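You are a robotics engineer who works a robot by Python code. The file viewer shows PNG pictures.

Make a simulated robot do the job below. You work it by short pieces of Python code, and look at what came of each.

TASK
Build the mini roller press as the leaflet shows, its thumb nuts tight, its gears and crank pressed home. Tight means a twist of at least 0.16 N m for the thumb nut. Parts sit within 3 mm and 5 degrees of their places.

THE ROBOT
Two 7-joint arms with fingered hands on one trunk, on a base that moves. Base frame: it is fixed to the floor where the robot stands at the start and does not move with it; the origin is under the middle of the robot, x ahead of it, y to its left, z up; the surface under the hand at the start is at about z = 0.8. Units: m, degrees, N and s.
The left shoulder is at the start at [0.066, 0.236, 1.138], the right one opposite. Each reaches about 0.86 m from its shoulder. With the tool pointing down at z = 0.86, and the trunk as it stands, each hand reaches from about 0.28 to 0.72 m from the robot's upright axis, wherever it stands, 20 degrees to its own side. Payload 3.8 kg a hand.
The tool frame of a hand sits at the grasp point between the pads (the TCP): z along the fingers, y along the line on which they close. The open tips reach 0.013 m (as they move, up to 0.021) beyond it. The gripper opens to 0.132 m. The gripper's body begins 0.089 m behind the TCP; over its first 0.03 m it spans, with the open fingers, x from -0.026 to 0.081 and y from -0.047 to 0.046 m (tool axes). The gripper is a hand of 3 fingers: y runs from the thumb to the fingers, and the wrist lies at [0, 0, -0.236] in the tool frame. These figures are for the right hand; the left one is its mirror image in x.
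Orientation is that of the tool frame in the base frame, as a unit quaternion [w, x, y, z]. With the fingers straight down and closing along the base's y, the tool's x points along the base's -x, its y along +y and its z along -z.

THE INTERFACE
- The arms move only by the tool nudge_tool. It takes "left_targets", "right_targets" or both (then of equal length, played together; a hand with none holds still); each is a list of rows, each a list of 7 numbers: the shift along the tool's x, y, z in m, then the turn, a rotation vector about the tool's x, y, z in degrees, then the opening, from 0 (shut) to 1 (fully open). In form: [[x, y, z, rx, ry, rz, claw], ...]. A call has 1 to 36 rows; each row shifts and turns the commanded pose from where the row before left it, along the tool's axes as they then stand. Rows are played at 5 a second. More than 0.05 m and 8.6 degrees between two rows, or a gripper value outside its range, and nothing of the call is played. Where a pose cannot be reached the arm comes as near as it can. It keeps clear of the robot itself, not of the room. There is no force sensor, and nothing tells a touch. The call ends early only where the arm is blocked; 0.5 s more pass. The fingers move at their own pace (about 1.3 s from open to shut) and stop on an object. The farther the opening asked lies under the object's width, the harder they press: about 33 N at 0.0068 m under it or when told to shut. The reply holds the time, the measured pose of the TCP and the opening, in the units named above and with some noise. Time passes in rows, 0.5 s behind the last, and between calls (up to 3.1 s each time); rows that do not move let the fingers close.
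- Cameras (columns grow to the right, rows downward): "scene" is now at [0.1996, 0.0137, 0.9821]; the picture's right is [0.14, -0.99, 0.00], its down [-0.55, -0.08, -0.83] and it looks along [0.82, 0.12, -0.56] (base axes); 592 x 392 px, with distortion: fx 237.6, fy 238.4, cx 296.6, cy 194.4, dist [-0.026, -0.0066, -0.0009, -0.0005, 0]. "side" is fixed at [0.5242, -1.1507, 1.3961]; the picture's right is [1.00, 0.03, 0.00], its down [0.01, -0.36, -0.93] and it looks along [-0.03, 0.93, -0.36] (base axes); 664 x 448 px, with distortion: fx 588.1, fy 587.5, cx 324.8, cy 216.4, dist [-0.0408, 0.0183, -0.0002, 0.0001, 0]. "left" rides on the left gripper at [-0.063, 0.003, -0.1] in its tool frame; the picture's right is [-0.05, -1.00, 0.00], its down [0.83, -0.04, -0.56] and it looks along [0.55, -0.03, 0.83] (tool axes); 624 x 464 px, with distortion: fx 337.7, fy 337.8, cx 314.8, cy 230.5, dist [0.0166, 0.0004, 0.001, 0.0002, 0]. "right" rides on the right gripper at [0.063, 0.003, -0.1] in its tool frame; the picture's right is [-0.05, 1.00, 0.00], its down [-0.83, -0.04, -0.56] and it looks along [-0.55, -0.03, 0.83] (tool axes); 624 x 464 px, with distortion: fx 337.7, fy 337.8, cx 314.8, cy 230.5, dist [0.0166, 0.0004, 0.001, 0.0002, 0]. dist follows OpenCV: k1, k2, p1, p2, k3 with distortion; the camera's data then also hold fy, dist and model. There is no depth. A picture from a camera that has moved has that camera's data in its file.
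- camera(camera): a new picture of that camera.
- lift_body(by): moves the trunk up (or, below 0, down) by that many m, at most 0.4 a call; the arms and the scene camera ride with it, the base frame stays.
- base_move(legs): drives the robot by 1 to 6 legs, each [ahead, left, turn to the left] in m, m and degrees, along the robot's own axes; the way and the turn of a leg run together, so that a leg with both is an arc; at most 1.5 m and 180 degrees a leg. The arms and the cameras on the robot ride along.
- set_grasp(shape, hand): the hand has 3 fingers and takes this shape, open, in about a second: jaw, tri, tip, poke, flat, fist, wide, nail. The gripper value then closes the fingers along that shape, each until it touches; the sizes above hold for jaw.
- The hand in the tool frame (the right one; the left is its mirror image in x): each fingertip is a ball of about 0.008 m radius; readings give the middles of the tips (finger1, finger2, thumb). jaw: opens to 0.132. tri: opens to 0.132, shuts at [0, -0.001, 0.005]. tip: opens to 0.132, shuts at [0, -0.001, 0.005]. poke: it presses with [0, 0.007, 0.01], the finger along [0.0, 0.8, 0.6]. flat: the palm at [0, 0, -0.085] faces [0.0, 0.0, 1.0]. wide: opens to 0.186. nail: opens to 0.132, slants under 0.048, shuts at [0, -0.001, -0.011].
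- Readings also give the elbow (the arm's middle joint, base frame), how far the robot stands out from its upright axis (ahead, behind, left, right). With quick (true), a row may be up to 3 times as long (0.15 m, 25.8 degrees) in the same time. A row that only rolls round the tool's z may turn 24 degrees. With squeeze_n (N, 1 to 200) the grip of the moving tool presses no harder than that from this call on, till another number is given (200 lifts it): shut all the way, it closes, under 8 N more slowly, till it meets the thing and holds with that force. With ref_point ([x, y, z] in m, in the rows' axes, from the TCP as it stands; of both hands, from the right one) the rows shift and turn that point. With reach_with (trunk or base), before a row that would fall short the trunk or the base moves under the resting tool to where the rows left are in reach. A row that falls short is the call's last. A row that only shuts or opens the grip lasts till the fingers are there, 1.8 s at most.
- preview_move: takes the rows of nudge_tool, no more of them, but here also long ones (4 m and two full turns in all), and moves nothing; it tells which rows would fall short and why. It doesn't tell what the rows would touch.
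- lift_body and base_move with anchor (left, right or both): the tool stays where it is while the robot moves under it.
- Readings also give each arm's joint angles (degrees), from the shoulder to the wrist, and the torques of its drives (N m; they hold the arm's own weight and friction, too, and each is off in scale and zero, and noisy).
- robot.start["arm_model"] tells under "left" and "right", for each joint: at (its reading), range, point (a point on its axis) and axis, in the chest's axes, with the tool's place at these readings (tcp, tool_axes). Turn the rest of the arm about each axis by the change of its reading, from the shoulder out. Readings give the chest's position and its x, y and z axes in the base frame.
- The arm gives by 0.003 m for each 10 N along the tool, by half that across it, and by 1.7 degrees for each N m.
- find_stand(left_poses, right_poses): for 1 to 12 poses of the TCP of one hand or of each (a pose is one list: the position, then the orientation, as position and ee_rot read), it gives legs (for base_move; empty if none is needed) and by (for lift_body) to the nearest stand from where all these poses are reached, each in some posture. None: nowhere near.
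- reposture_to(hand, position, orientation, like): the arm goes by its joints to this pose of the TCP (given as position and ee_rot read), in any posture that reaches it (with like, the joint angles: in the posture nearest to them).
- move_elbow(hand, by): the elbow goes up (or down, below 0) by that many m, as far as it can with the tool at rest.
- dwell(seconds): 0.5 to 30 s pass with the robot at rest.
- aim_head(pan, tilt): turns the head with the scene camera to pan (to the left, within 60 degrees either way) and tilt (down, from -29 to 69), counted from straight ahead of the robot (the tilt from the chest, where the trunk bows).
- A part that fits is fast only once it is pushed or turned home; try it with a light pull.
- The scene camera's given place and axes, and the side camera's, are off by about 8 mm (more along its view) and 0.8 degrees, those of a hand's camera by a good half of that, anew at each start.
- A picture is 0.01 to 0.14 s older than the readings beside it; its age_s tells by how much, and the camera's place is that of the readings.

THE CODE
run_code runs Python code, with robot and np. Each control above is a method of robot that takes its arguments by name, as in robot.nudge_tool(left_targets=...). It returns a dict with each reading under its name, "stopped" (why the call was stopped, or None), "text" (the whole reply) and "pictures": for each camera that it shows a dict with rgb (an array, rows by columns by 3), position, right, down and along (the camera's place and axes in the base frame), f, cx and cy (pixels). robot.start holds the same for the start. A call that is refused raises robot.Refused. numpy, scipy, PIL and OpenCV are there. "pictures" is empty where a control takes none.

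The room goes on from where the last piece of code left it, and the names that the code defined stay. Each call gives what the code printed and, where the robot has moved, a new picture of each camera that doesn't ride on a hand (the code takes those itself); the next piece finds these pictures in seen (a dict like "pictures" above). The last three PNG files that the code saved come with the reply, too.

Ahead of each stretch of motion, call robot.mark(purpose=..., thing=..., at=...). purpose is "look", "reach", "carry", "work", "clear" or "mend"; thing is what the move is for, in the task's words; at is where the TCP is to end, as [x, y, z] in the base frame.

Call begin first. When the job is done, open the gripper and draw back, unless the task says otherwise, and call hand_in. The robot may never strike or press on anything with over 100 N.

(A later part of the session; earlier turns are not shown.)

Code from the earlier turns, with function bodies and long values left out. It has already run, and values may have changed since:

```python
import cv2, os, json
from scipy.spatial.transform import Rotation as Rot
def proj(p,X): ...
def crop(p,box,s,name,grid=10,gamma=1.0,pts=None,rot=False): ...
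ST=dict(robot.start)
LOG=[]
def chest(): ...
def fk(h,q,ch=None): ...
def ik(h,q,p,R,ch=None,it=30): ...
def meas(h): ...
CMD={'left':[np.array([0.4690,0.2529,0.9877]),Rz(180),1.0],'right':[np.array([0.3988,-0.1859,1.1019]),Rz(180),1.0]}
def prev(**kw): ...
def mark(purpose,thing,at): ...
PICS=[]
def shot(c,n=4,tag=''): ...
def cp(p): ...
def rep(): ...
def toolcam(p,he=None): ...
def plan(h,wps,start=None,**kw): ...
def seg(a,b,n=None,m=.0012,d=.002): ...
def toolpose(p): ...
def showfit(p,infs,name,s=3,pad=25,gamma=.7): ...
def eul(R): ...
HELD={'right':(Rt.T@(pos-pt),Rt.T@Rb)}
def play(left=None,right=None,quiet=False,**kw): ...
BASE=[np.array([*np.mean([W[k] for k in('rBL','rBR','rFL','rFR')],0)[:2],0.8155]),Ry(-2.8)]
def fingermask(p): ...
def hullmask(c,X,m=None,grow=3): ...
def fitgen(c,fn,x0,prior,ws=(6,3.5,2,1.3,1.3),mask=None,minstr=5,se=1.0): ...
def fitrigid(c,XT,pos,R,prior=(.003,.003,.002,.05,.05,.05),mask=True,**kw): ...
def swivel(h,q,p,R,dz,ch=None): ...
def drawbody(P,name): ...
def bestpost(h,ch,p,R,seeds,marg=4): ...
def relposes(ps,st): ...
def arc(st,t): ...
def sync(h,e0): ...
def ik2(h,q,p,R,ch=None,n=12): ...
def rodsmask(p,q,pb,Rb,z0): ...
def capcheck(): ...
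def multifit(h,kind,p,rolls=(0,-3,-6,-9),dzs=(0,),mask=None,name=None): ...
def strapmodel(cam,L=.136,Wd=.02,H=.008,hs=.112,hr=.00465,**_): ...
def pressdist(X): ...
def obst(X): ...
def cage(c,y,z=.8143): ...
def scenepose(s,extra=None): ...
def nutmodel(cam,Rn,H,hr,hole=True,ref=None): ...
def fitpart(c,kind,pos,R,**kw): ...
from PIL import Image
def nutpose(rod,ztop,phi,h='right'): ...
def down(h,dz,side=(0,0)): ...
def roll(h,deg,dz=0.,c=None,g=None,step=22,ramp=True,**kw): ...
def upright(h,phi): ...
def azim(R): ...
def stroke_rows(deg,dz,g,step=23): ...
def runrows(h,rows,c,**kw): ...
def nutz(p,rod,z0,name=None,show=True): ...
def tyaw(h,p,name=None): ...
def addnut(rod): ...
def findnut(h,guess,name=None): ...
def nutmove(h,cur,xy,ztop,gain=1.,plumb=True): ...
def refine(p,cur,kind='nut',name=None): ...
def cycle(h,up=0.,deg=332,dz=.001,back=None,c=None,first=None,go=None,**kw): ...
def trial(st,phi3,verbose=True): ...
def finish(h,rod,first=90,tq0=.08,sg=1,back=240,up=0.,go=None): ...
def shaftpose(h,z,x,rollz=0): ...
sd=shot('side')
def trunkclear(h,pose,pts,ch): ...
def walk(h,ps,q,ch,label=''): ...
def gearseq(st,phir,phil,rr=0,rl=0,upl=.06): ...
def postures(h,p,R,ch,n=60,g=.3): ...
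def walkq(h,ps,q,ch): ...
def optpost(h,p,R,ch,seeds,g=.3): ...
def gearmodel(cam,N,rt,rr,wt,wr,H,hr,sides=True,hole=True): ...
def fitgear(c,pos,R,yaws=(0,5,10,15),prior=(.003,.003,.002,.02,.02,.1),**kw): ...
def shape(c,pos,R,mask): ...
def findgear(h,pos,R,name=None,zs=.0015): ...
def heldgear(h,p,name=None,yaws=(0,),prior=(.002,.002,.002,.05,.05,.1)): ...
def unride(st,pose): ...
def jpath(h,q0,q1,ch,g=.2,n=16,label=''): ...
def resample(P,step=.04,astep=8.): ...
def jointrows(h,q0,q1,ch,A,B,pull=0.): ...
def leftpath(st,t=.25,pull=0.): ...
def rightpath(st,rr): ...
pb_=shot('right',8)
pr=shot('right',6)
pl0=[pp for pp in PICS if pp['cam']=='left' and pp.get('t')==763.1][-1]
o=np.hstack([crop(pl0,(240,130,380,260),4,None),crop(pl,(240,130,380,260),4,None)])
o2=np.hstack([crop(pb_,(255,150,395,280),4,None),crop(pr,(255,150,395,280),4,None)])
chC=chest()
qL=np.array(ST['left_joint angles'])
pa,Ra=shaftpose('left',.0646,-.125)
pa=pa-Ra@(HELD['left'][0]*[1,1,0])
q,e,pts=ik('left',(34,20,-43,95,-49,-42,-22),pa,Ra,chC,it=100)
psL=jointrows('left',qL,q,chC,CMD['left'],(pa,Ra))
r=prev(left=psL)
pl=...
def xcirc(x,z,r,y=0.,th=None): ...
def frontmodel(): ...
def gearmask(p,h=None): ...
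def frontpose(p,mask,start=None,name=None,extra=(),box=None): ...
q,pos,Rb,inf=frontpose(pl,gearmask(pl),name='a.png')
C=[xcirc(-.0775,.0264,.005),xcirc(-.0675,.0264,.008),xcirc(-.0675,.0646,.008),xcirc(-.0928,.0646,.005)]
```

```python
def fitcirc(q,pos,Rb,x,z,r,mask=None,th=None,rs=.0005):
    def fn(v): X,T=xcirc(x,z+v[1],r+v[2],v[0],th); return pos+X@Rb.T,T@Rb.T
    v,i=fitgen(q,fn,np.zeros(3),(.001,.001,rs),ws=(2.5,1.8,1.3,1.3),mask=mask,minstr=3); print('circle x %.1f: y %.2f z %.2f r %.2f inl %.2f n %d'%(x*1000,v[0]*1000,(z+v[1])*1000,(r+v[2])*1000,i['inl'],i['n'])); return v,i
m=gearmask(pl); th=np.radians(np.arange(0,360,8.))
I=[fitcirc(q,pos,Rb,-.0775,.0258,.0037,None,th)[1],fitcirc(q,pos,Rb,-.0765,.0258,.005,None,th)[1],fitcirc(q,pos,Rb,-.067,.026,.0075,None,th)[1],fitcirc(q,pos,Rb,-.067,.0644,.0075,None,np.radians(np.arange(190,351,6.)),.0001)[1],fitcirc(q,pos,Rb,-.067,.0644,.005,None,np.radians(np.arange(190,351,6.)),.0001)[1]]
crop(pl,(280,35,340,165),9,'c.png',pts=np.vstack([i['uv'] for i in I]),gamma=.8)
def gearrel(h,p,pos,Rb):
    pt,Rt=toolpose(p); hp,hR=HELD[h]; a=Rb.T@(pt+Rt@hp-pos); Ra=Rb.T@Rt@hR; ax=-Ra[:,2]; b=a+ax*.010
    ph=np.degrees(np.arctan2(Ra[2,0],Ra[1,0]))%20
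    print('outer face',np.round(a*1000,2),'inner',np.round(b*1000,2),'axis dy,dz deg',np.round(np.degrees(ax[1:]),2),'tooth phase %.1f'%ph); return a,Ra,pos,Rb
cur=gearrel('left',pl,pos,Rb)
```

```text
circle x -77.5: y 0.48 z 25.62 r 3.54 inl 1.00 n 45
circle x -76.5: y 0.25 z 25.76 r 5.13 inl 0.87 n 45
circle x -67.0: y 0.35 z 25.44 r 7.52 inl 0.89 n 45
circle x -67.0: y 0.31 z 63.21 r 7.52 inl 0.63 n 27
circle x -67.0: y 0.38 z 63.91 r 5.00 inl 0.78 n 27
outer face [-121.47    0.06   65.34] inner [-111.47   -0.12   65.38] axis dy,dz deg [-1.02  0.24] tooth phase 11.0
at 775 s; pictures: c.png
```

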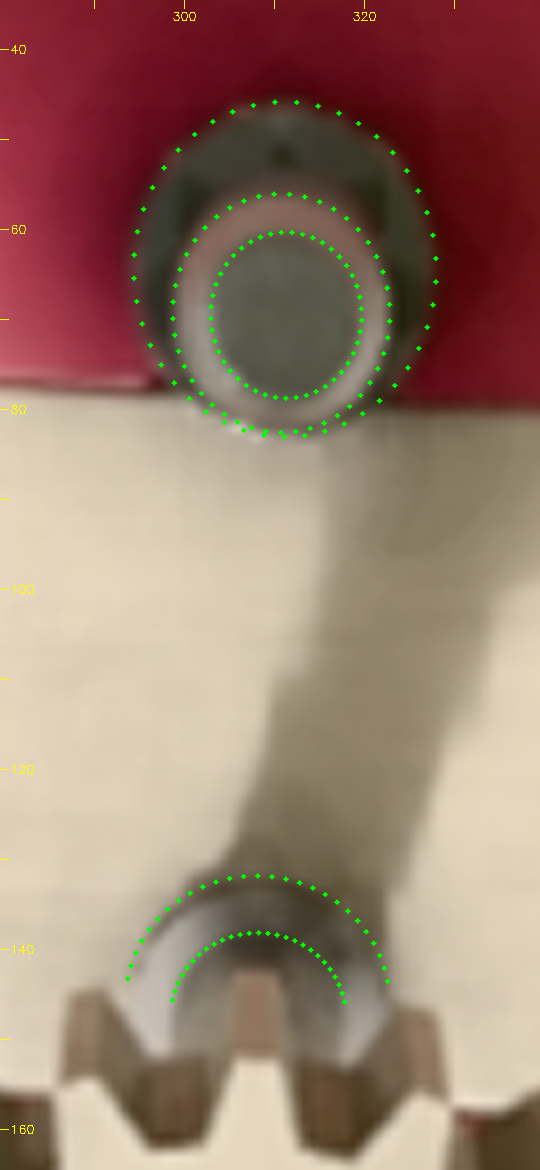

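```python
SH={'up':np.array([.00035,.0639]),'low':np.array([.00035,.0257])}
def gearmove(h,cur,yz,xin,gain=1.,tilt=0.,droll=0.):
    """commanded pose that brings the gear's inner face to (xin,y,z) in the press's frame"""
    a,Ra,pos,Rb=cur; p0,R0,g=CMD[h]; ax=-Ra[:,2]; b=a+ax*.010; c=HELD[h][0]-HELD[h][1][:,2]*.010
    dR=Rb@Rot.from_rotvec(np.cross(ax,[1,0,0])*tilt+[np.radians(droll),0,0]).as_matrix()@Rb.T; R=dR@R0
    d=np.r_[xin-b[0],(np.array(yz)-b[1:])*gain]
    return p0+R0@c+Rb@d-R@c,R
HZ={'left':.0036,'right':.0040}
def gearlook(h,start=None,name=None,zs=.0002,extra=()):
    p=shot(h); heldgear(h,p,prior=(.001,.002,zs,.012,.012,.1)); q,pos,Rb,inf=frontpose(p,gearmask(p),start=start,extra=extra); cur=gearrel(h,p,pos,Rb)
    if name:
        C=[xcirc(-.0765,SH['low'][1],.005,SH['low'][0]),xcirc(-.067,SH['up'][1],.0075,SH['up'][0]),xcirc(-.0918,SH['up'][1],.005,SH['up'][0])]
        crop(p,(200,30,420,280),4,name,pts=np.vstack([inf['uv'],proj(q,pos+np.vstack([c[0] for c in C])@Rb.T)]),gamma=.85)
    return cur
pa,Ra=gearmove('left',cur,SH['up'],-.0958,gain=.9,tilt=.5,droll=-1)
play(left=plan('left',[(pa,Ra)],step=.007)); cur=gearlook('left',cur[2:],'a.png')
```

```text
left t 776.2 pos [0.3412 0.1838 0.8794] err mm [ 0.9 -0.5  1.4] rot err [ 0.01 -0.31 -0.13] w 0.0257 q [57.7, 26.8, -55.7, 91.4, -44.8, -49.1, 0.2] elb [-0.0997, 0.411, 0.8948] tq [12.96, 2.47, 5.76, 3.57, -0.88, 0.19, -0.22]
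left held [1.18 0.56 3.76] axis in tool [ 0.96 -1.33] inl 0.83 n 119 tips in part [[-10.0, 20.7, -2.4], [-24.7, 1.0, -1.6], [20.0, -10.4, 1.1]]
press [0.4498 0.1777 0.8149] [-2.88  0.68  0.16] inl 0.77 n 104 sd [0.26 0.09 0.43 1.51 6.99 2.1 ]
outer face [-105.06    0.32   64.27] inner [-95.06   0.21  64.24] axis dy,dz deg [-0.68 -0.14] tooth phase 9.6
at 776 s; pictures: scene, side, a.png
```

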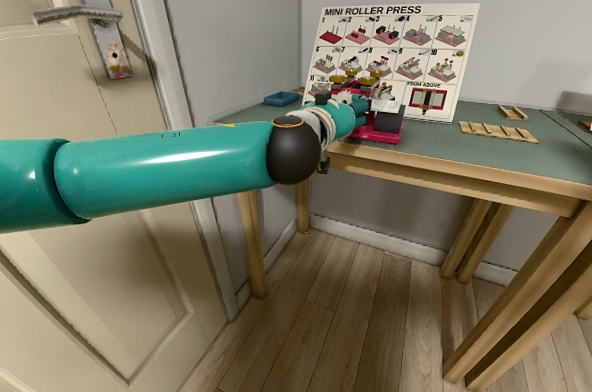

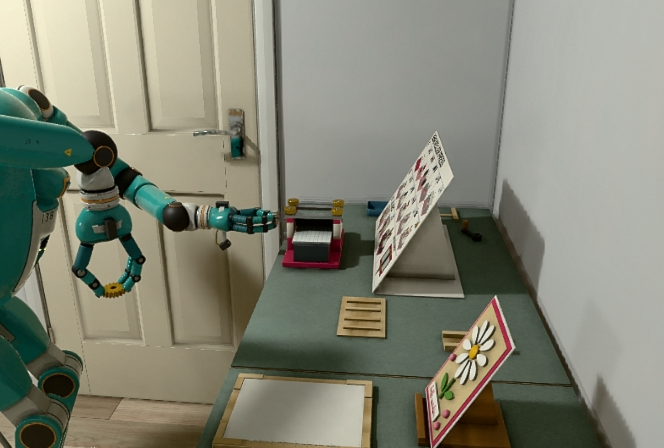

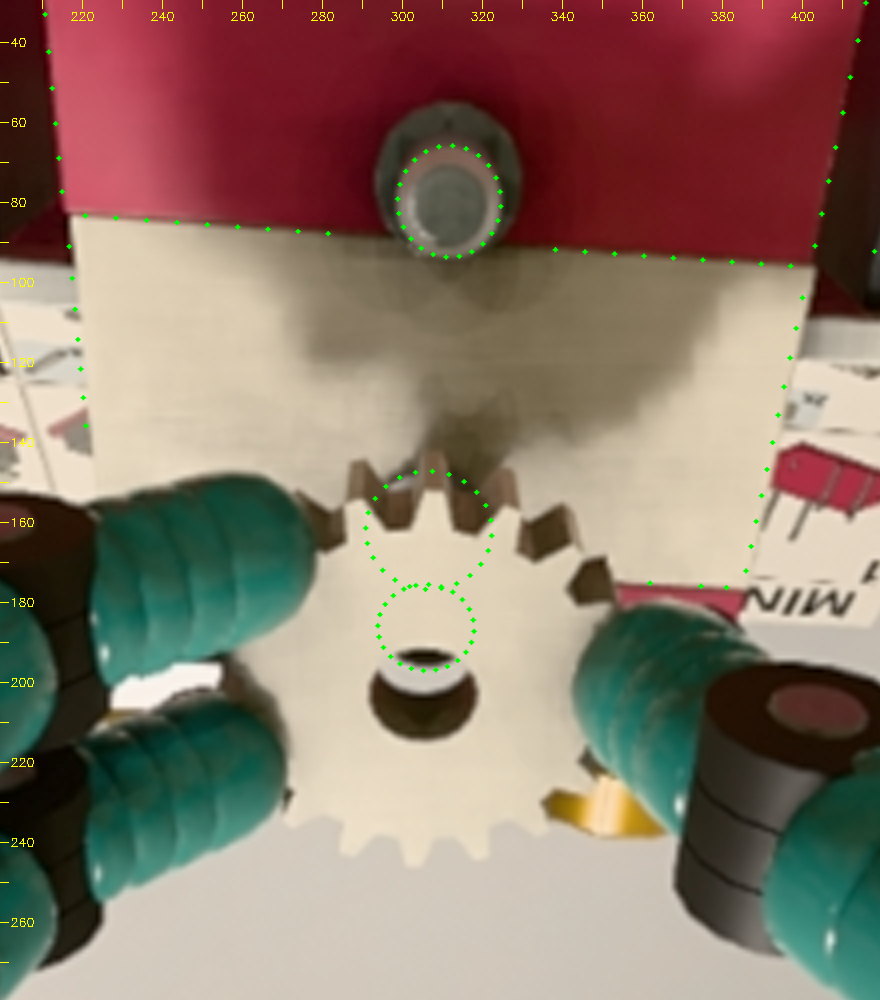

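```python
def push(h,cur,dx,side=(0,0),rate=.0016,**kw):
    p0,R0,g=CMD[h]; n=max(1,int(np.ceil(abs(dx)/rate))); Rb=BASE[1]
    return play(**{h:[(p0+Rb@np.array([dx*(k+1)/n,*(np.array(side)*min(1,(k+1)/min(2,n)))]),R0,g) for k in range(n)]},**kw)
push('left',cur,.0075,(.0001,-.0003)); cur=gearlook('left',cur[2:],'a.png',zs=.0005)
```

```text
left t 777.4 pos [0.3483 0.1839 0.8785] err mm [ 0.5 -0.1  0.8] rot err [ 0.1  -0.31  0.11] w 0.0257 q [58.3, 26.2, -55.5, 89.7, -44.9, -48.3, 0.6] elb [-0.0922, 0.4092, 0.8968] tq [13.66, 2.28, 5.87, 3.85, -0.98, 0.28, -0.21]
left held [1.37 0.53 4.16] axis in tool [ 1.25 -1.32] inl 0.91 n 117 tips in part [[-9.9, 20.9, -2.1], [-24.6, 1.2, -1.1], [20.1, -10.2, 1.5]]
press [0.4479 0.179  0.8148] [-2.74  0.86  0.12] inl 0.79 n 100 sd [0.24 0.09 0.41 1.38 6.6  1.98]
outer face [-98.07   0.24  63.78] inner [-88.07   0.11  63.74] axis dy,dz deg [-0.72 -0.27] tooth phase 9.6
at 778 s; pictures: scene, side, a.png
```

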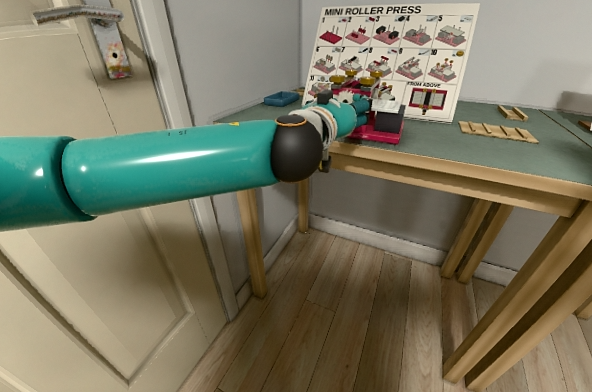

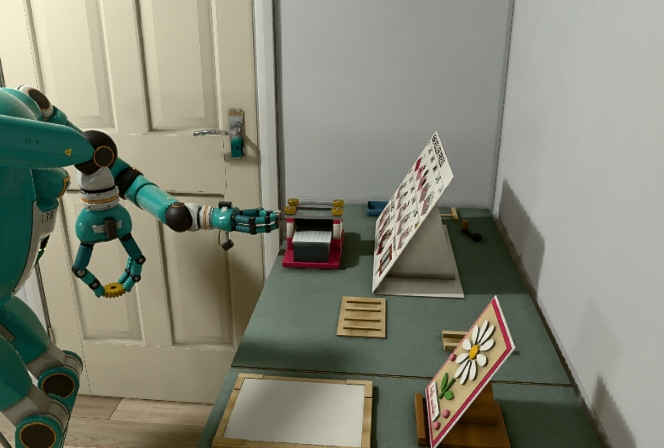

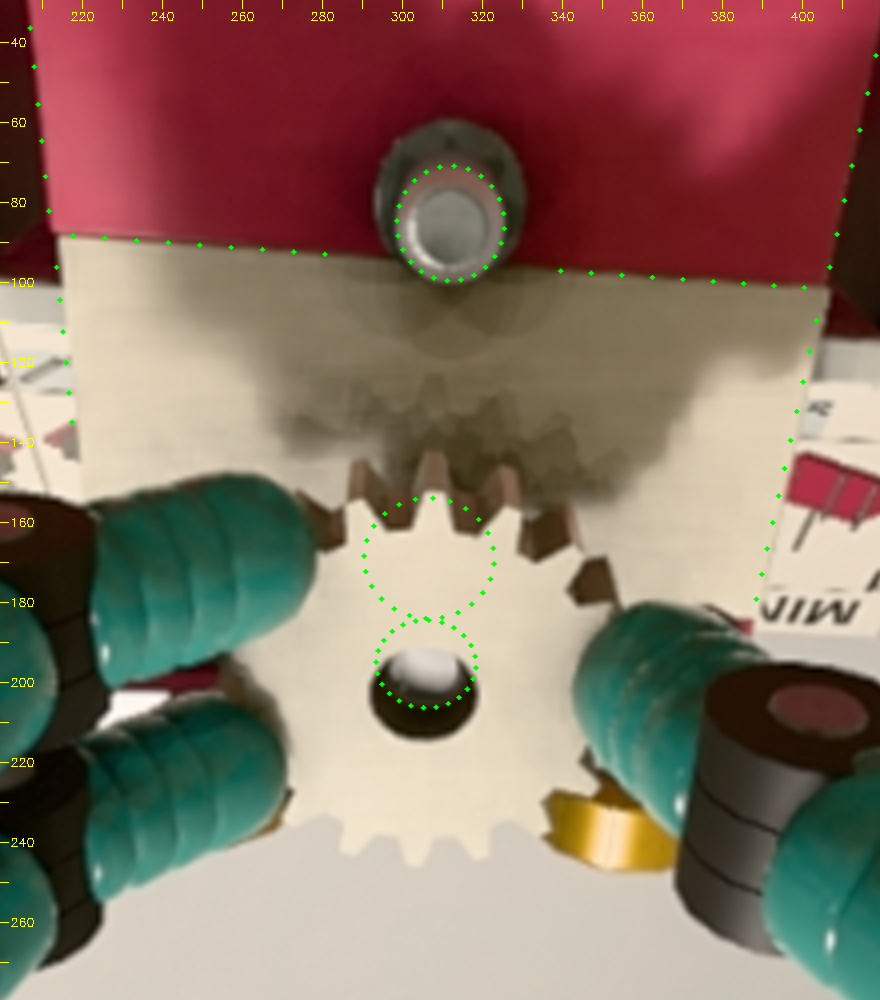

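```python
push('left',cur,.011,(.0002,0),rate=.0025); cur=gearlook('left',cur[2:],'a.png',zs=.0005)
for k in range(3):
    if cur[0][0]<-.0885 or cur[0][0]>-.0785: break
    x0=cur[0][0]; push('left',cur,.003); cur=gearlook('left',cur[2:],'a.png',zs=.0005)
    if cur[0][0]-x0<.002: break
```

```text
left t 782.3 pos [0.3596 0.1831 0.8779] err mm [ 0.8 -0.6  0.2] rot err [ 0.18 -0.31  0.03] w 0.026 q [59.5, 25.3, -55.1, 86.9, -45.1, -47.0, 1.4] elb [-0.088, 0.4023, 0.898] tq [13.54, 2.71, 5.69, 3.64, -0.85, 0.22, -0.18]
left held [1.53 0.7  4.26] axis in tool [ 1.15 -1.19] inl 0.82 n 118 tips in part [[-9.7, 21.0, -1.9], [-24.4, 1.3, -1.0], [20.3, -10.1, 1.5]]
press [0.4487 0.1792 0.8138] [-2.74  0.93  0.1 ] inl 0.81 n 96 sd [0.21 0.08 0.37 1.28 6.07 1.8 ]
outer face [-86.64   0.48  63.85] inner [-76.64   0.38  63.83] axis dy,dz deg [-0.58 -0.08] tooth phase 9.7
left t 783.1 pos [0.362  0.1844 0.8784] err mm [0.2 0.8 0.7] rot err [ 0.18 -0.15 -0.13] w 0.0265 q [59.8, 25.1, -55.0, 86.3, -45.0, -46.7, 1.5] elb [-0.088, 0.4005, 0.9009] tq [14.32, 2.86, 6.42, 4.15, -1.04, 0.0, -0.29]
left held [1.53 0.7  4.33] axis in tool [ 1.21 -1.11] inl 0.82 n 119 tips in part [[-9.7, 21.0, -1.8], [-24.4, 1.3, -0.9], [20.3, -10.1, 1.5]]
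press [0.448  0.1784 0.8141] [-2.68  0.95  0.1 ] inl 0.78 n 95 sd [0.22 0.08 0.38 1.31 6.1  1.77]
outer face [-83.82   0.74  64.08] inner [-73.82   0.65  64.05] axis dy,dz deg [-0.56 -0.17] tooth phase 9.7
left t 785.1 pos [0.3656 0.1829 0.8782] err mm [ 0.8 -0.5  0.5] rot err [ 0.1  -0.31  0.11] w 0.0265 q [60.0, 24.8, -54.9, 85.6, -45.2, -46.3, 1.8] elb [-0.087, 0.3995, 0.9028] tq [13.93, 2.47, 5.87, 3.66, -0.92, 0.07, -0.19]
left held [1.56 0.69 4.35] axis in tool [ 1.17 -1.09] inl 0.82 n 119 tips in part [[-9.7, 21.0, -1.8], [-24.4, 1.3, -0.8], [20.3, -10.1, 1.6]]
press [0.4487 0.1774 0.8147] [-2.67  0.9  -0.06] inl 0.74 n 94 sd [0.22 0.08 0.39 1.41 6.28 1.73]
outer face [-80.96   0.67  64.03] inner [-70.97   0.58  64.  ] axis dy,dz deg [-0.51 -0.19] tooth phase 9.6
left t 786.7 pos [0.3675 0.1833 0.8785] err mm [-0.3 -0.   0.8] rot err [ 0.18 -0.23  0.03] w 0.0265 q [60.4, 24.6, -54.8, 84.8, -45.3, -45.9, 2.1] elb [-0.0838, 0.3991, 0.9018] tq [14.17, 2.83, 6.09, 3.41, -0.94, 0.09, -0.17]
left held [1.64 0.72 4.23] axis in tool [ 0.85 -1.01] inl 0.79 n 117 tips in part [[-9.6, 21.1, -1.8], [-24.3, 1.4, -1.0], [20.4, -10.1, 1.4]]
press [0.4475 0.1785 0.8146] [-2.77  0.83 -0.  ] inl 0.74 n 93 sd [0.2  0.08 0.39 1.4  6.22 1.66]
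outer face [-78.08   0.64  64.11] inner [-68.08   0.57  64.12] axis dy,dz deg [-0.43  0.06] tooth phase 9.6
at 787 s; pictures: scene, side, a.png
```

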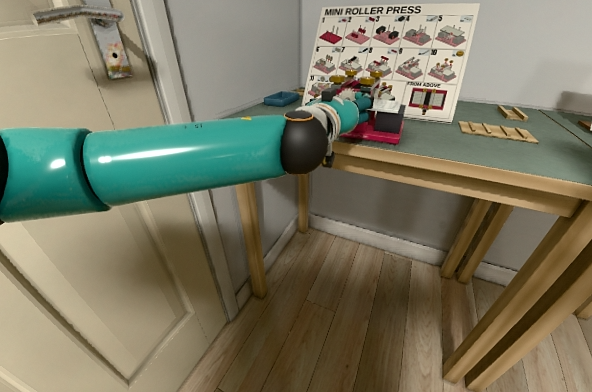

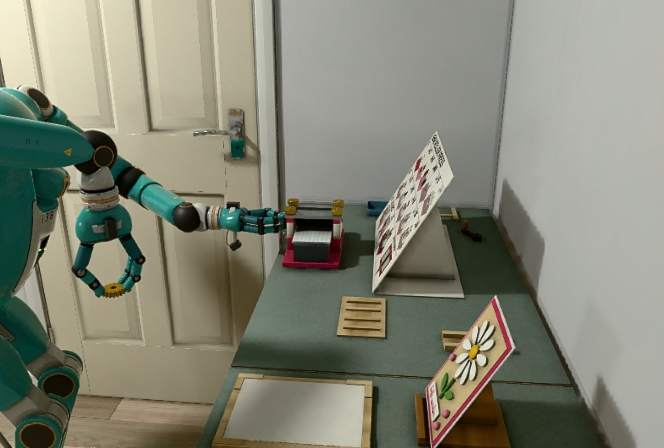

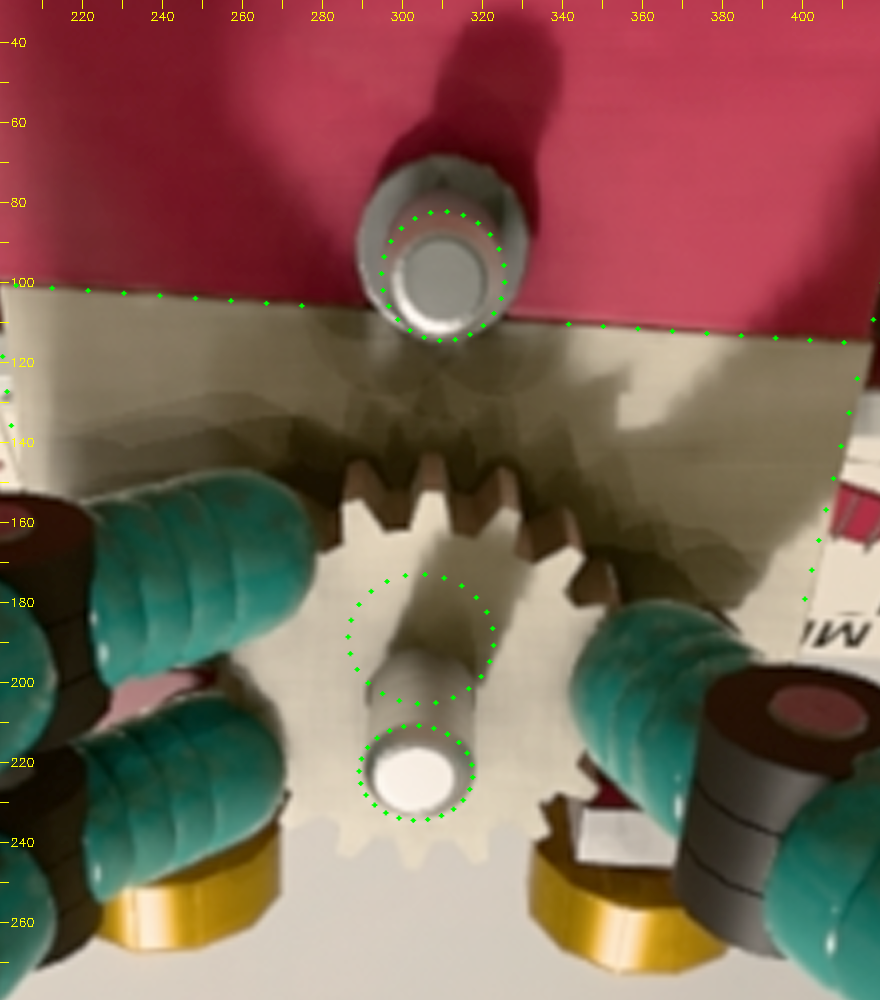

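```python
def endx(p,cur,x0=-.0928,key='up'):
    """x of the shaft's end from its flat face, with the axis known"""
    q=cp(p); pos,Rb=cur[2:]; b=cur[0]
    def fn(v): X,T=xcirc(x0+v[0],b[2],.00354,b[1]+v[1],np.radians(np.arange(0,360,10.))); return pos+X@Rb.T,T@Rb.T
    v,i=fitgen(q,fn,np.zeros(2),(.002,.0005),ws=(3,2,1.3,1.3),mask=None,minstr=3); print('   shaft end x %.2f, sticks out %.2f, inl %.2f'%((x0+v[0])*1000,(b[0]-x0-v[0])*1000,i['inl'])); return x0+v[0]
def force(h,tq0,q0=None):
    q=np.array(ST[h+'_joint angles']); p,R,pts,axs=fk(h,q); J=np.cross(axs,p-pts); dt=np.array(ST[h+'_joint torques'])-tq0
    F=np.linalg.lstsq(J/np.array([.4,.4,.3,.25,.08,.1,.04])[:,None],dt/np.array([.4,.4,.3,.25,.08,.1,.04]),rcond=None)[0]; print('   force on press (N)',np.round(BASE[1].T@F,1)); return F
TQ0=np.mean([l['left_joint torques'] for l in LOG[-4:]],0)
endx(PICS[-1],cur)
for k in range(3):
    push('left',cur,.002); force('left',TQ0); cur=gearlook('left',cur[2:],'a.png',zs=.001); endx(PICS[-1],cur)
```

```text
shaft end x -92.19, sticks out 14.11, inl 0.86
left t 790.7 pos [0.3697 0.1833 0.8783] err mm [-0.1  0.1  0.6] rot err [ 0.1  -0.15  0.11] w 0.0266 q [60.5, 24.4, -54.8, 84.4, -45.3, -45.7, 2.2] elb [-0.0833, 0.3975, 0.9033] tq [14.9, 2.54, 6.46, 3.5, -1.03, 0.22, -0.16]
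   force on press (N) [ 3.1 -0.5  0.3]
left held [1.62 0.73 3.95] axis in tool [ 0.57 -0.81] inl 0.75 n 116 tips in part [[-9.7, 21.0, -2.0], [-24.3, 1.3, -1.3], [20.4, -10.1, 1.1]]
press [0.4489 0.1785 0.8149] [-2.74  0.81  0.  ] inl 0.75 n 93 sd [0.2  0.08 0.39 1.38 6.21 1.6 ]
outer face [-77.07   0.64  63.75] inner [-67.07   0.6   63.81] axis dy,dz deg [-0.2   0.35] tooth phase 9.7
   shaft end x -92.70, sticks out 15.62, inl 0.86
left t 792.5 pos [0.3697 0.1825 0.8782] err mm [-2.1 -0.6  0.5] rot err [ 0.1  -0.15 -0.05] w 0.0269 q [60.6, 24.3, -54.7, 84.1, -45.3, -45.6, 2.2] elb [-0.0833, 0.3975, 0.9033] tq [16.06, 3.12, 7.31, 3.5, -1.14, 0.05, -0.21]
   force on press (N) [5.1 0.2 1.3]
left held [1.67 0.68 3.49] axis in tool [ 0.4 -0.7] inl 0.81 n 115 tips in part [[-9.7, 21.1, -2.3], [-24.3, 1.4, -1.7], [20.4, -10.0, 0.6]]
press [0.4493 0.1776 0.8151] [-2.78  0.74  0.03] inl 0.76 n 93 sd [0.2  0.08 0.39 1.38 6.27 1.59]
outer face [-76.8    0.56  63.86] inner [-66.8    0.53  63.94] axis dy,dz deg [-0.12  0.44] tooth phase 9.7
   shaft end x -92.61, sticks out 15.80, inl 0.83
left t 794.0 pos [0.3701 0.1822 0.8781] err mm [-3.7 -0.8  0.4] rot err [ 0.1  -0.15 -0.05] w 0.027 q [60.7, 24.2, -54.7, 83.8, -45.3, -45.5, 2.3] elb [-0.0823, 0.399, 0.9046] tq [16.95, 2.75, 7.55, 2.96, -1.14, 0.2, -0.16]
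   force on press (N) [ 9.3 -0.5  1. ]
left held [1.7  0.54 2.96] axis in tool [ 0.26 -0.64] inl 0.78 n 117 tips in part [[-8.8, 19.6, -2.6], [-24.5, 1.4, -2.2], [20.3, -9.9, 0.0]]
press [0.4494 0.1775 0.8152] [-2.77  0.66  0.03] inl 0.77 n 95 sd [0.2  0.07 0.4  1.39 6.38 1.55]
outer face [-76.77   0.37  63.82] inner [-66.77   0.36  63.9 ] axis dy,dz deg [-0.07  0.5 ] tooth phase 9.8
   shaft end x -92.56, sticks out 15.78, inl 0.89
at 794 s; pictures: scene, side, a.png
```

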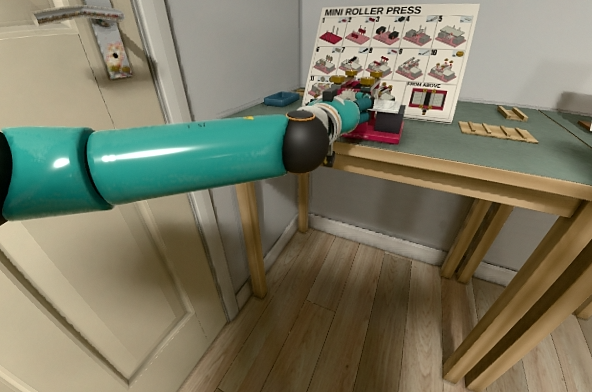

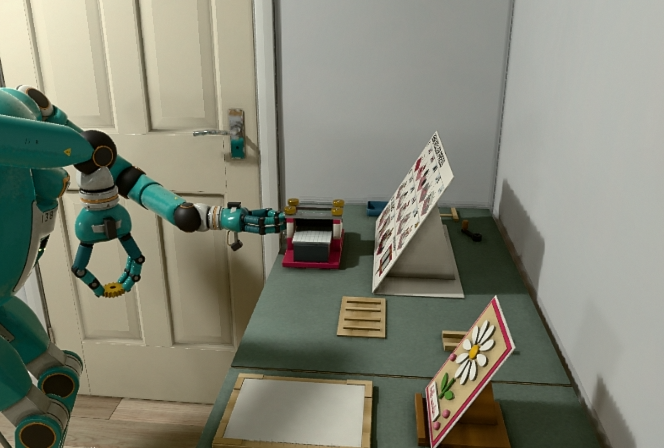

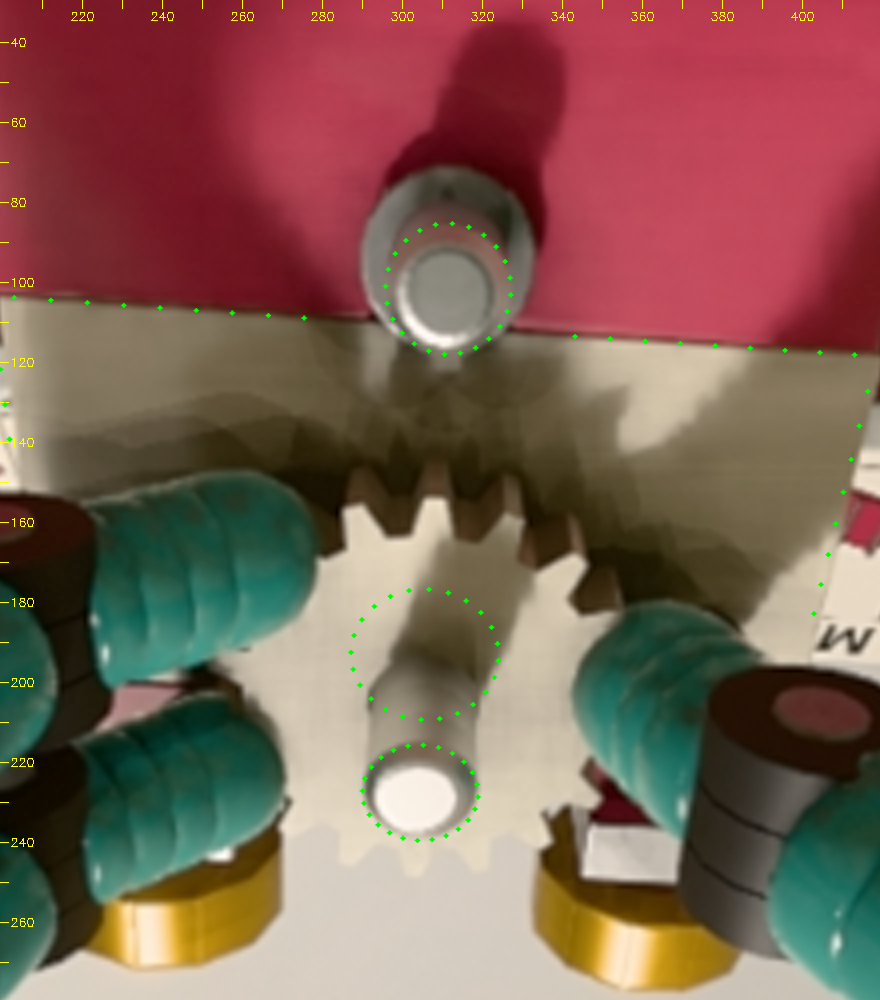

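```python
def shift(pa,pb,box):
    x0,y0,x1,y1=box; f=lambda p:cv2.cvtColor(p['rgb'].astype(np.float32),cv2.COLOR_RGB2GRAY)
    A=f(pa)[y0:y1,x0:x1]; w=np.array([[1,0,x0],[0,1,y0]],np.float32); cc,w=cv2.findTransformECC(A,f(pb),w,cv2.MOTION_TRANSLATION,(3,100,1e-6),None,1); return w[:,2]-[x0,y0]
SREF=sd
def slid():
    s=shot('side',6); d=shift(SREF,s,(296,196,348,272)); print('   base slid (mm, x)',np.round(d[0]*2.35,2),'image dy',np.round(d[1],2)); return d[0]*2.35
slid()
for k in range(2):
    push('left',cur,.002,rate=.001,squeeze_n=25); force('left',TQ0); cur=gearlook('left',cur[2:],'a.png',zs=.001); endx(PICS[-1],cur)
    if abs(slid())>.7: break
```

```text
base slid (mm, x) -0.04 image dy -0.37
left t 798.6 pos [0.3725 0.1824 0.879 ] err mm [-3.3 -0.5  1.3] rot err [ 0.1  -0.15  0.11] w 0.0271 q [60.8, 24.0, -54.7, 83.5, -45.4, -45.3, 2.4] elb [-0.0769, 0.3958, 0.9037] tq [17.05, 3.13, 7.91, 2.92, -1.06, 0.11, -0.25]
   force on press (N) [10.  -0.1  1. ]
left held [2.   0.34 2.19] axis in tool [ 0.19 -0.6 ] inl 0.84 n 114 tips in part [[-8.1, 21.2, -1.9], [-23.0, 1.2, -1.7], [20.3, -9.5, -0.8]]
press [0.4482 0.1779 0.8156] [-2.74  0.63  0.03] inl 0.73 n 94 sd [0.2  0.08 0.39 1.39 6.23 1.58]
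outer face [-76.71   0.49  63.8 ] inner [-66.71   0.49  63.91] axis dy,dz deg [0.  0.6] tooth phase 9.8
   shaft end x -92.56, sticks out 15.85, inl 0.89
   base slid (mm, x) -0.03 image dy -0.36
left t 800.7 pos [0.373  0.1825 0.8789] err mm [-4.8 -0.3  1.2] rot err [ 0.1  -0.15 -0.05] w 0.0273 q [60.8, 24.0, -54.7, 83.2, -45.5, -45.1, 2.6] elb [-0.0801, 0.3935, 0.9022] tq [18.25, 3.65, 8.74, 1.89, -0.94, 0.15, -0.18]
   force on press (N) [16.9 -0.2  0.3]
left held [2.05 0.42 1.71] axis in tool [ 0.16 -0.6 ] inl 0.83 n 115 tips in part [[-8.1, 21.2, -2.4], [-22.9, 1.1, -2.2], [20.4, -9.5, -1.3]]
press [0.4482 0.1779 0.8156] [-2.74  0.59  0.03] inl 0.76 n 94 sd [0.19 0.07 0.39 1.39 6.32 1.57]
outer face [-76.72   0.48  63.8 ] inner [-66.72   0.47  63.91] axis dy,dz deg [-0.07  0.62] tooth phase 9.9
   shaft end x -92.49, sticks out 15.77, inl 0.89
   base slid (mm, x) -0.06 image dy -0.37
at 802 s; pictures: scene, side, a.png
```

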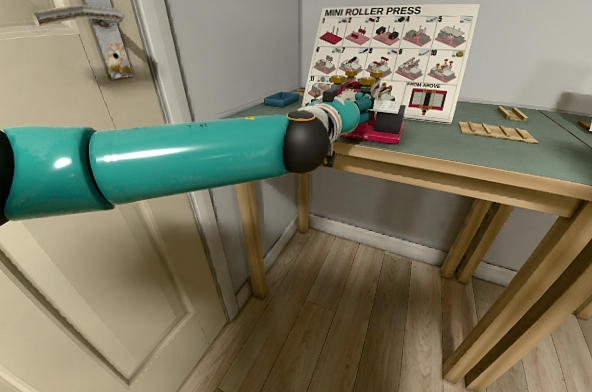

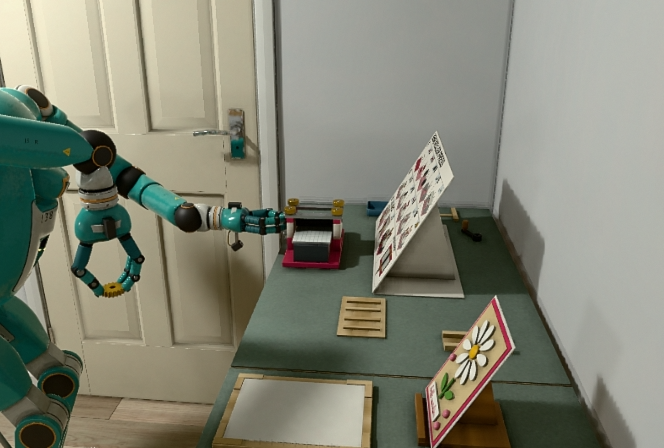

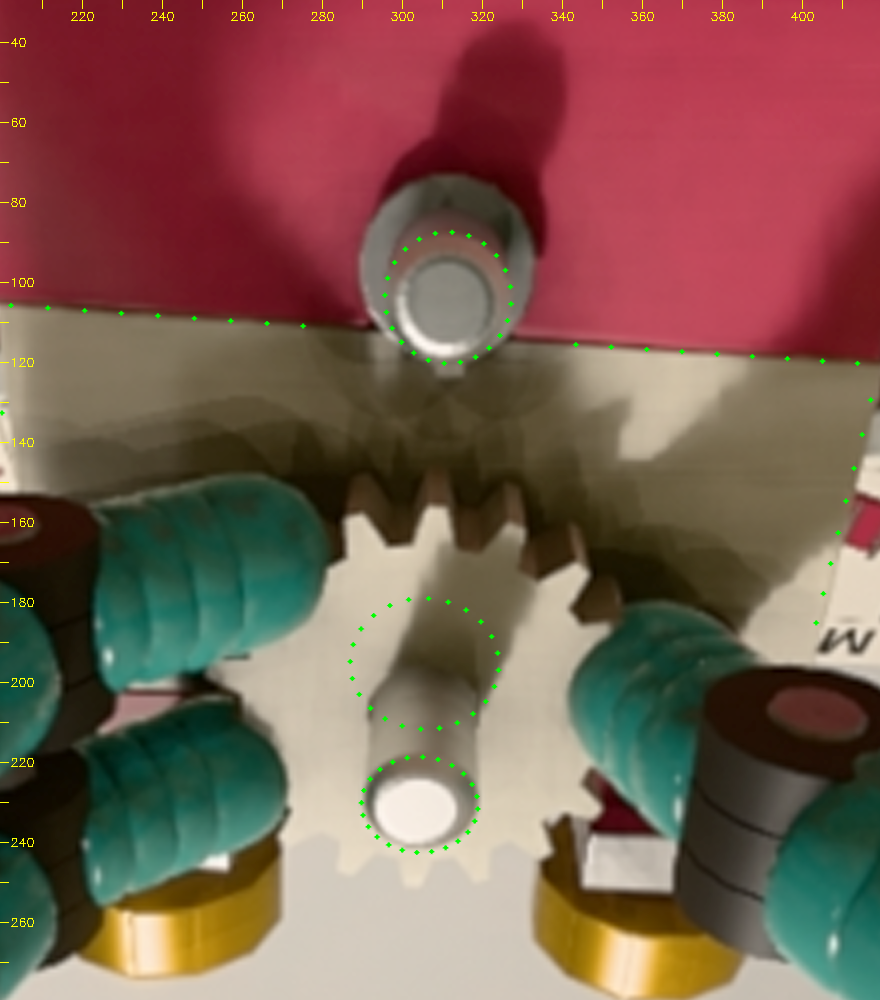

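```python
mark('work','white gear',CMD['left'][0]-BASE[1][:,0]*.008)
push('left',cur,-.009,rate=.002); force('left',TQ0); cur=gearlook('left',cur[2:],'a.png',zs=.001); endx(PICS[-1],cur)
```

```text
left t 803.4 pos [0.369  0.1828 0.8772] err mm [ 0.2 -0.5 -0.5] rot err [ 0.18 -0.15  0.03] w 0.0267 q [60.4, 24.3, -54.5, 84.4, -45.3, -45.7, 1.8] elb [-0.0812, 0.3973, 0.9054] tq [14.44, 2.65, 6.15, 4.14, -1.06, 0.09, -0.27]
   force on press (N) [-0.7 -0.   0.8]
left held [1.56 0.82 2.77] axis in tool [ 0.35 -0.66] inl 0.65 n 113 tips in part [[-7.9, 20.5, -2.2], [-23.7, 1.3, -2.4], [18.9, -8.6, -1.6]]
press [0.4479 0.1774 0.8141] [-2.72  0.65  0.  ] inl 0.75 n 92 sd [0.2  0.08 0.39 1.38 6.34 1.6 ]
outer face [-77.77   0.48  64.29] inner [-67.77   0.48  64.37] axis dy,dz deg [0.02 0.45] tooth phase 9.8
   shaft end x -93.42, sticks out 15.65, inl 0.86
at 804 s; pictures: scene, side, a.png
```

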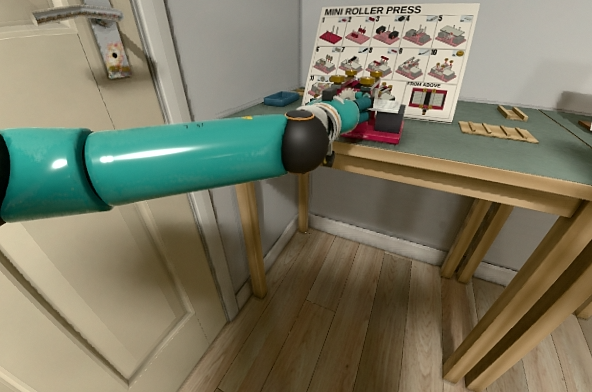

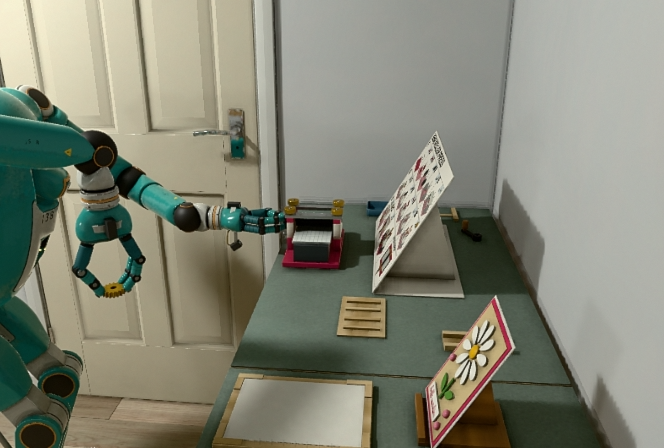

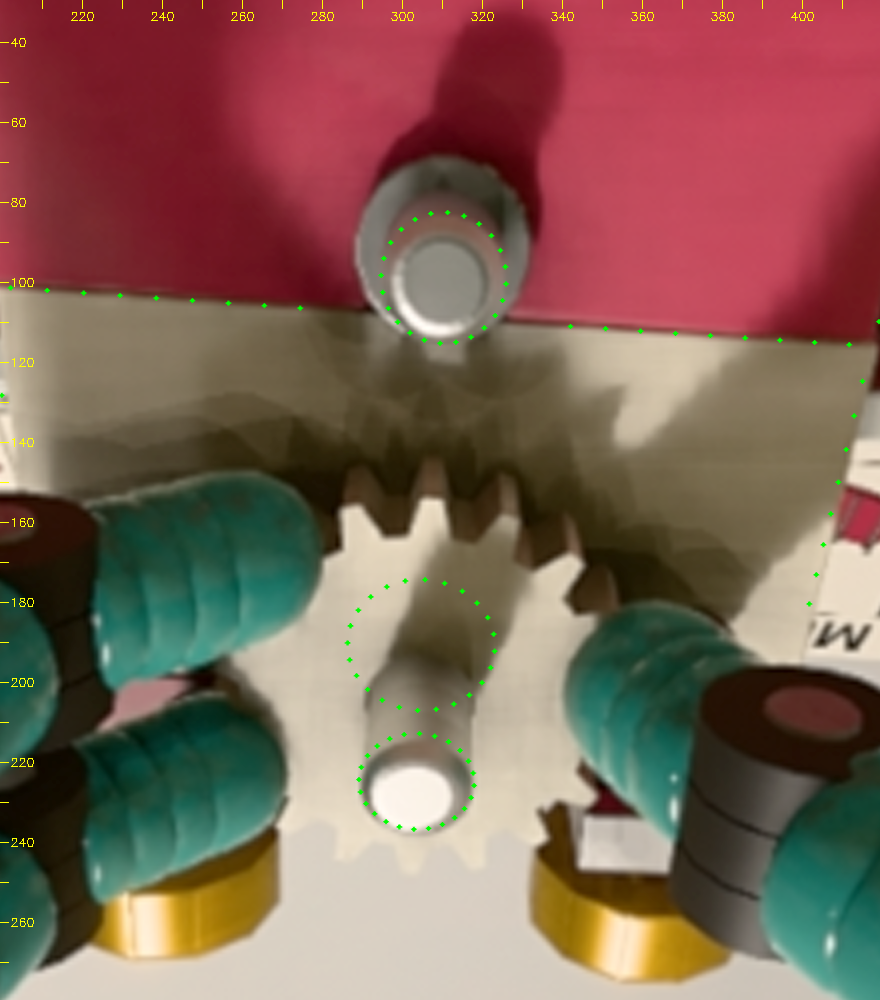

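```python
push('left',cur,-.0027,rate=.001); force('left',TQ0); cur=gearlook('left',cur[2:],'a.png',zs=.001); endx(PICS[-1],cur,-.0935)
```

```text
left t 807.6 pos [0.368  0.183  0.8798] err mm [ 1.9 -0.4  2.1] rot err [ 0.1  -0.15 -0.05] w 0.0266 q [60.2, 24.4, -54.5, 85.0, -45.2, -46.0, 1.5] elb [-0.0846, 0.3978, 0.9] tq [14.24, 2.39, 5.49, 4.1, -1.06, 0.14, -0.23]
   force on press (N) [-1.7 -0.4  0.5]
left held [1.77 0.78 3.36] axis in tool [ 0.53 -0.64] inl 0.79 n 112 tips in part [[-7.9, 20.7, -1.7], [-23.6, 1.4, -1.8], [18.9, -8.3, -1.0]]
press [0.4483 0.1778 0.8145] [-2.77  0.71  0.06] inl 0.72 n 94 sd [0.21 0.08 0.41 1.41 6.6  1.66]
outer face [-79.41   0.2   64.66] inner [-69.41   0.21  64.72] axis dy,dz deg [0.06 0.32] tooth phase 9.9
   shaft end x -95.15, sticks out 15.74, inl 0.86
at 808 s; pictures: scene, side, a.png
```

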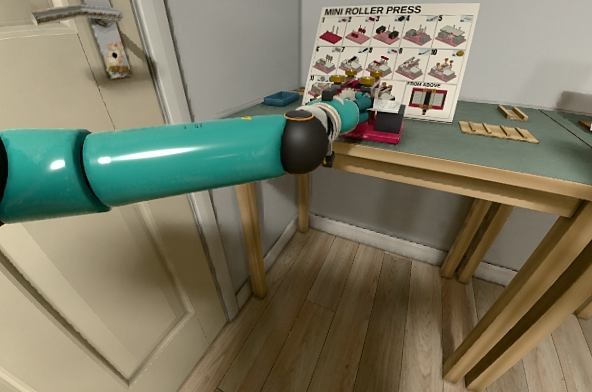

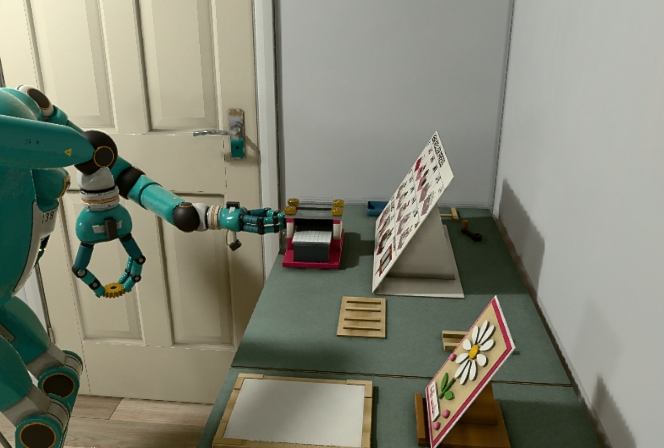

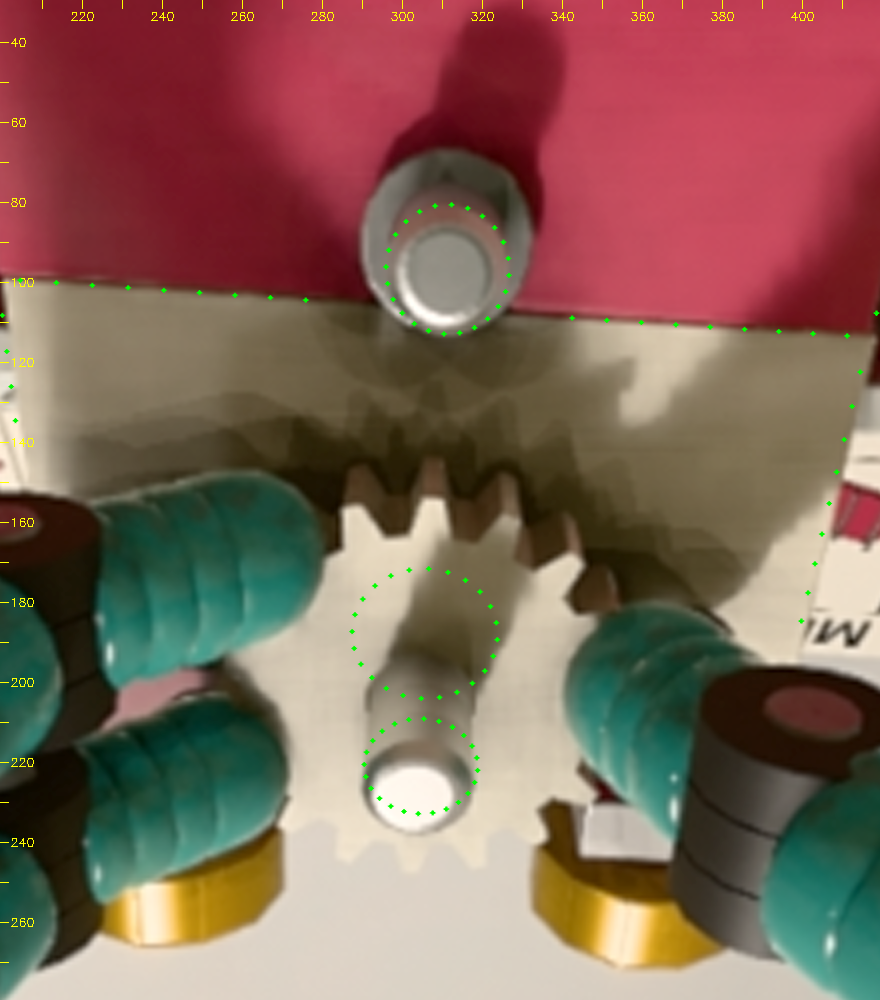

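```python
push('left',cur,-.002,(0,-.0004),rate=.001); force('left',TQ0); cur=gearlook('left',cur[2:],'a.png',zs=.001); endx(PICS[-1],cur,-.0955); slid()
```

```text
left t 811.7 pos [0.3668 0.1838 0.8793] err mm [2.7 0.3 2. ] rot err [ 0.02 -0.14  0.19] w 0.0266 q [60.0, 24.5, -54.5, 85.3, -45.2, -46.1, 1.5] elb [-0.0831, 0.4009, 0.9039] tq [13.58, 2.24, 5.38, 4.33, -1.06, 0.18, -0.24]
   force on press (N) [-3.4 -0.4  0.5]
left held [1.88 0.75 3.72] axis in tool [ 0.57 -0.66] inl 0.76 n 112 tips in part [[-7.9, 20.9, -1.3], [-22.9, 1.1, -1.0], [19.0, -8.2, -0.7]]
press [0.4489 0.1783 0.8157] [-2.69  0.7   0.04] inl 0.77 n 95 sd [0.21 0.08 0.41 1.43 6.42 1.65]
outer face [-80.32   0.33  64.42] inner [-70.32   0.33  64.48] axis dy,dz deg [0.03 0.33] tooth phase 9.9
   shaft end x -96.06, sticks out 15.74, inl 0.89
   base slid (mm, x) -0.25 image dy -0.39
at 813 s; pictures: scene, side, a.png
```

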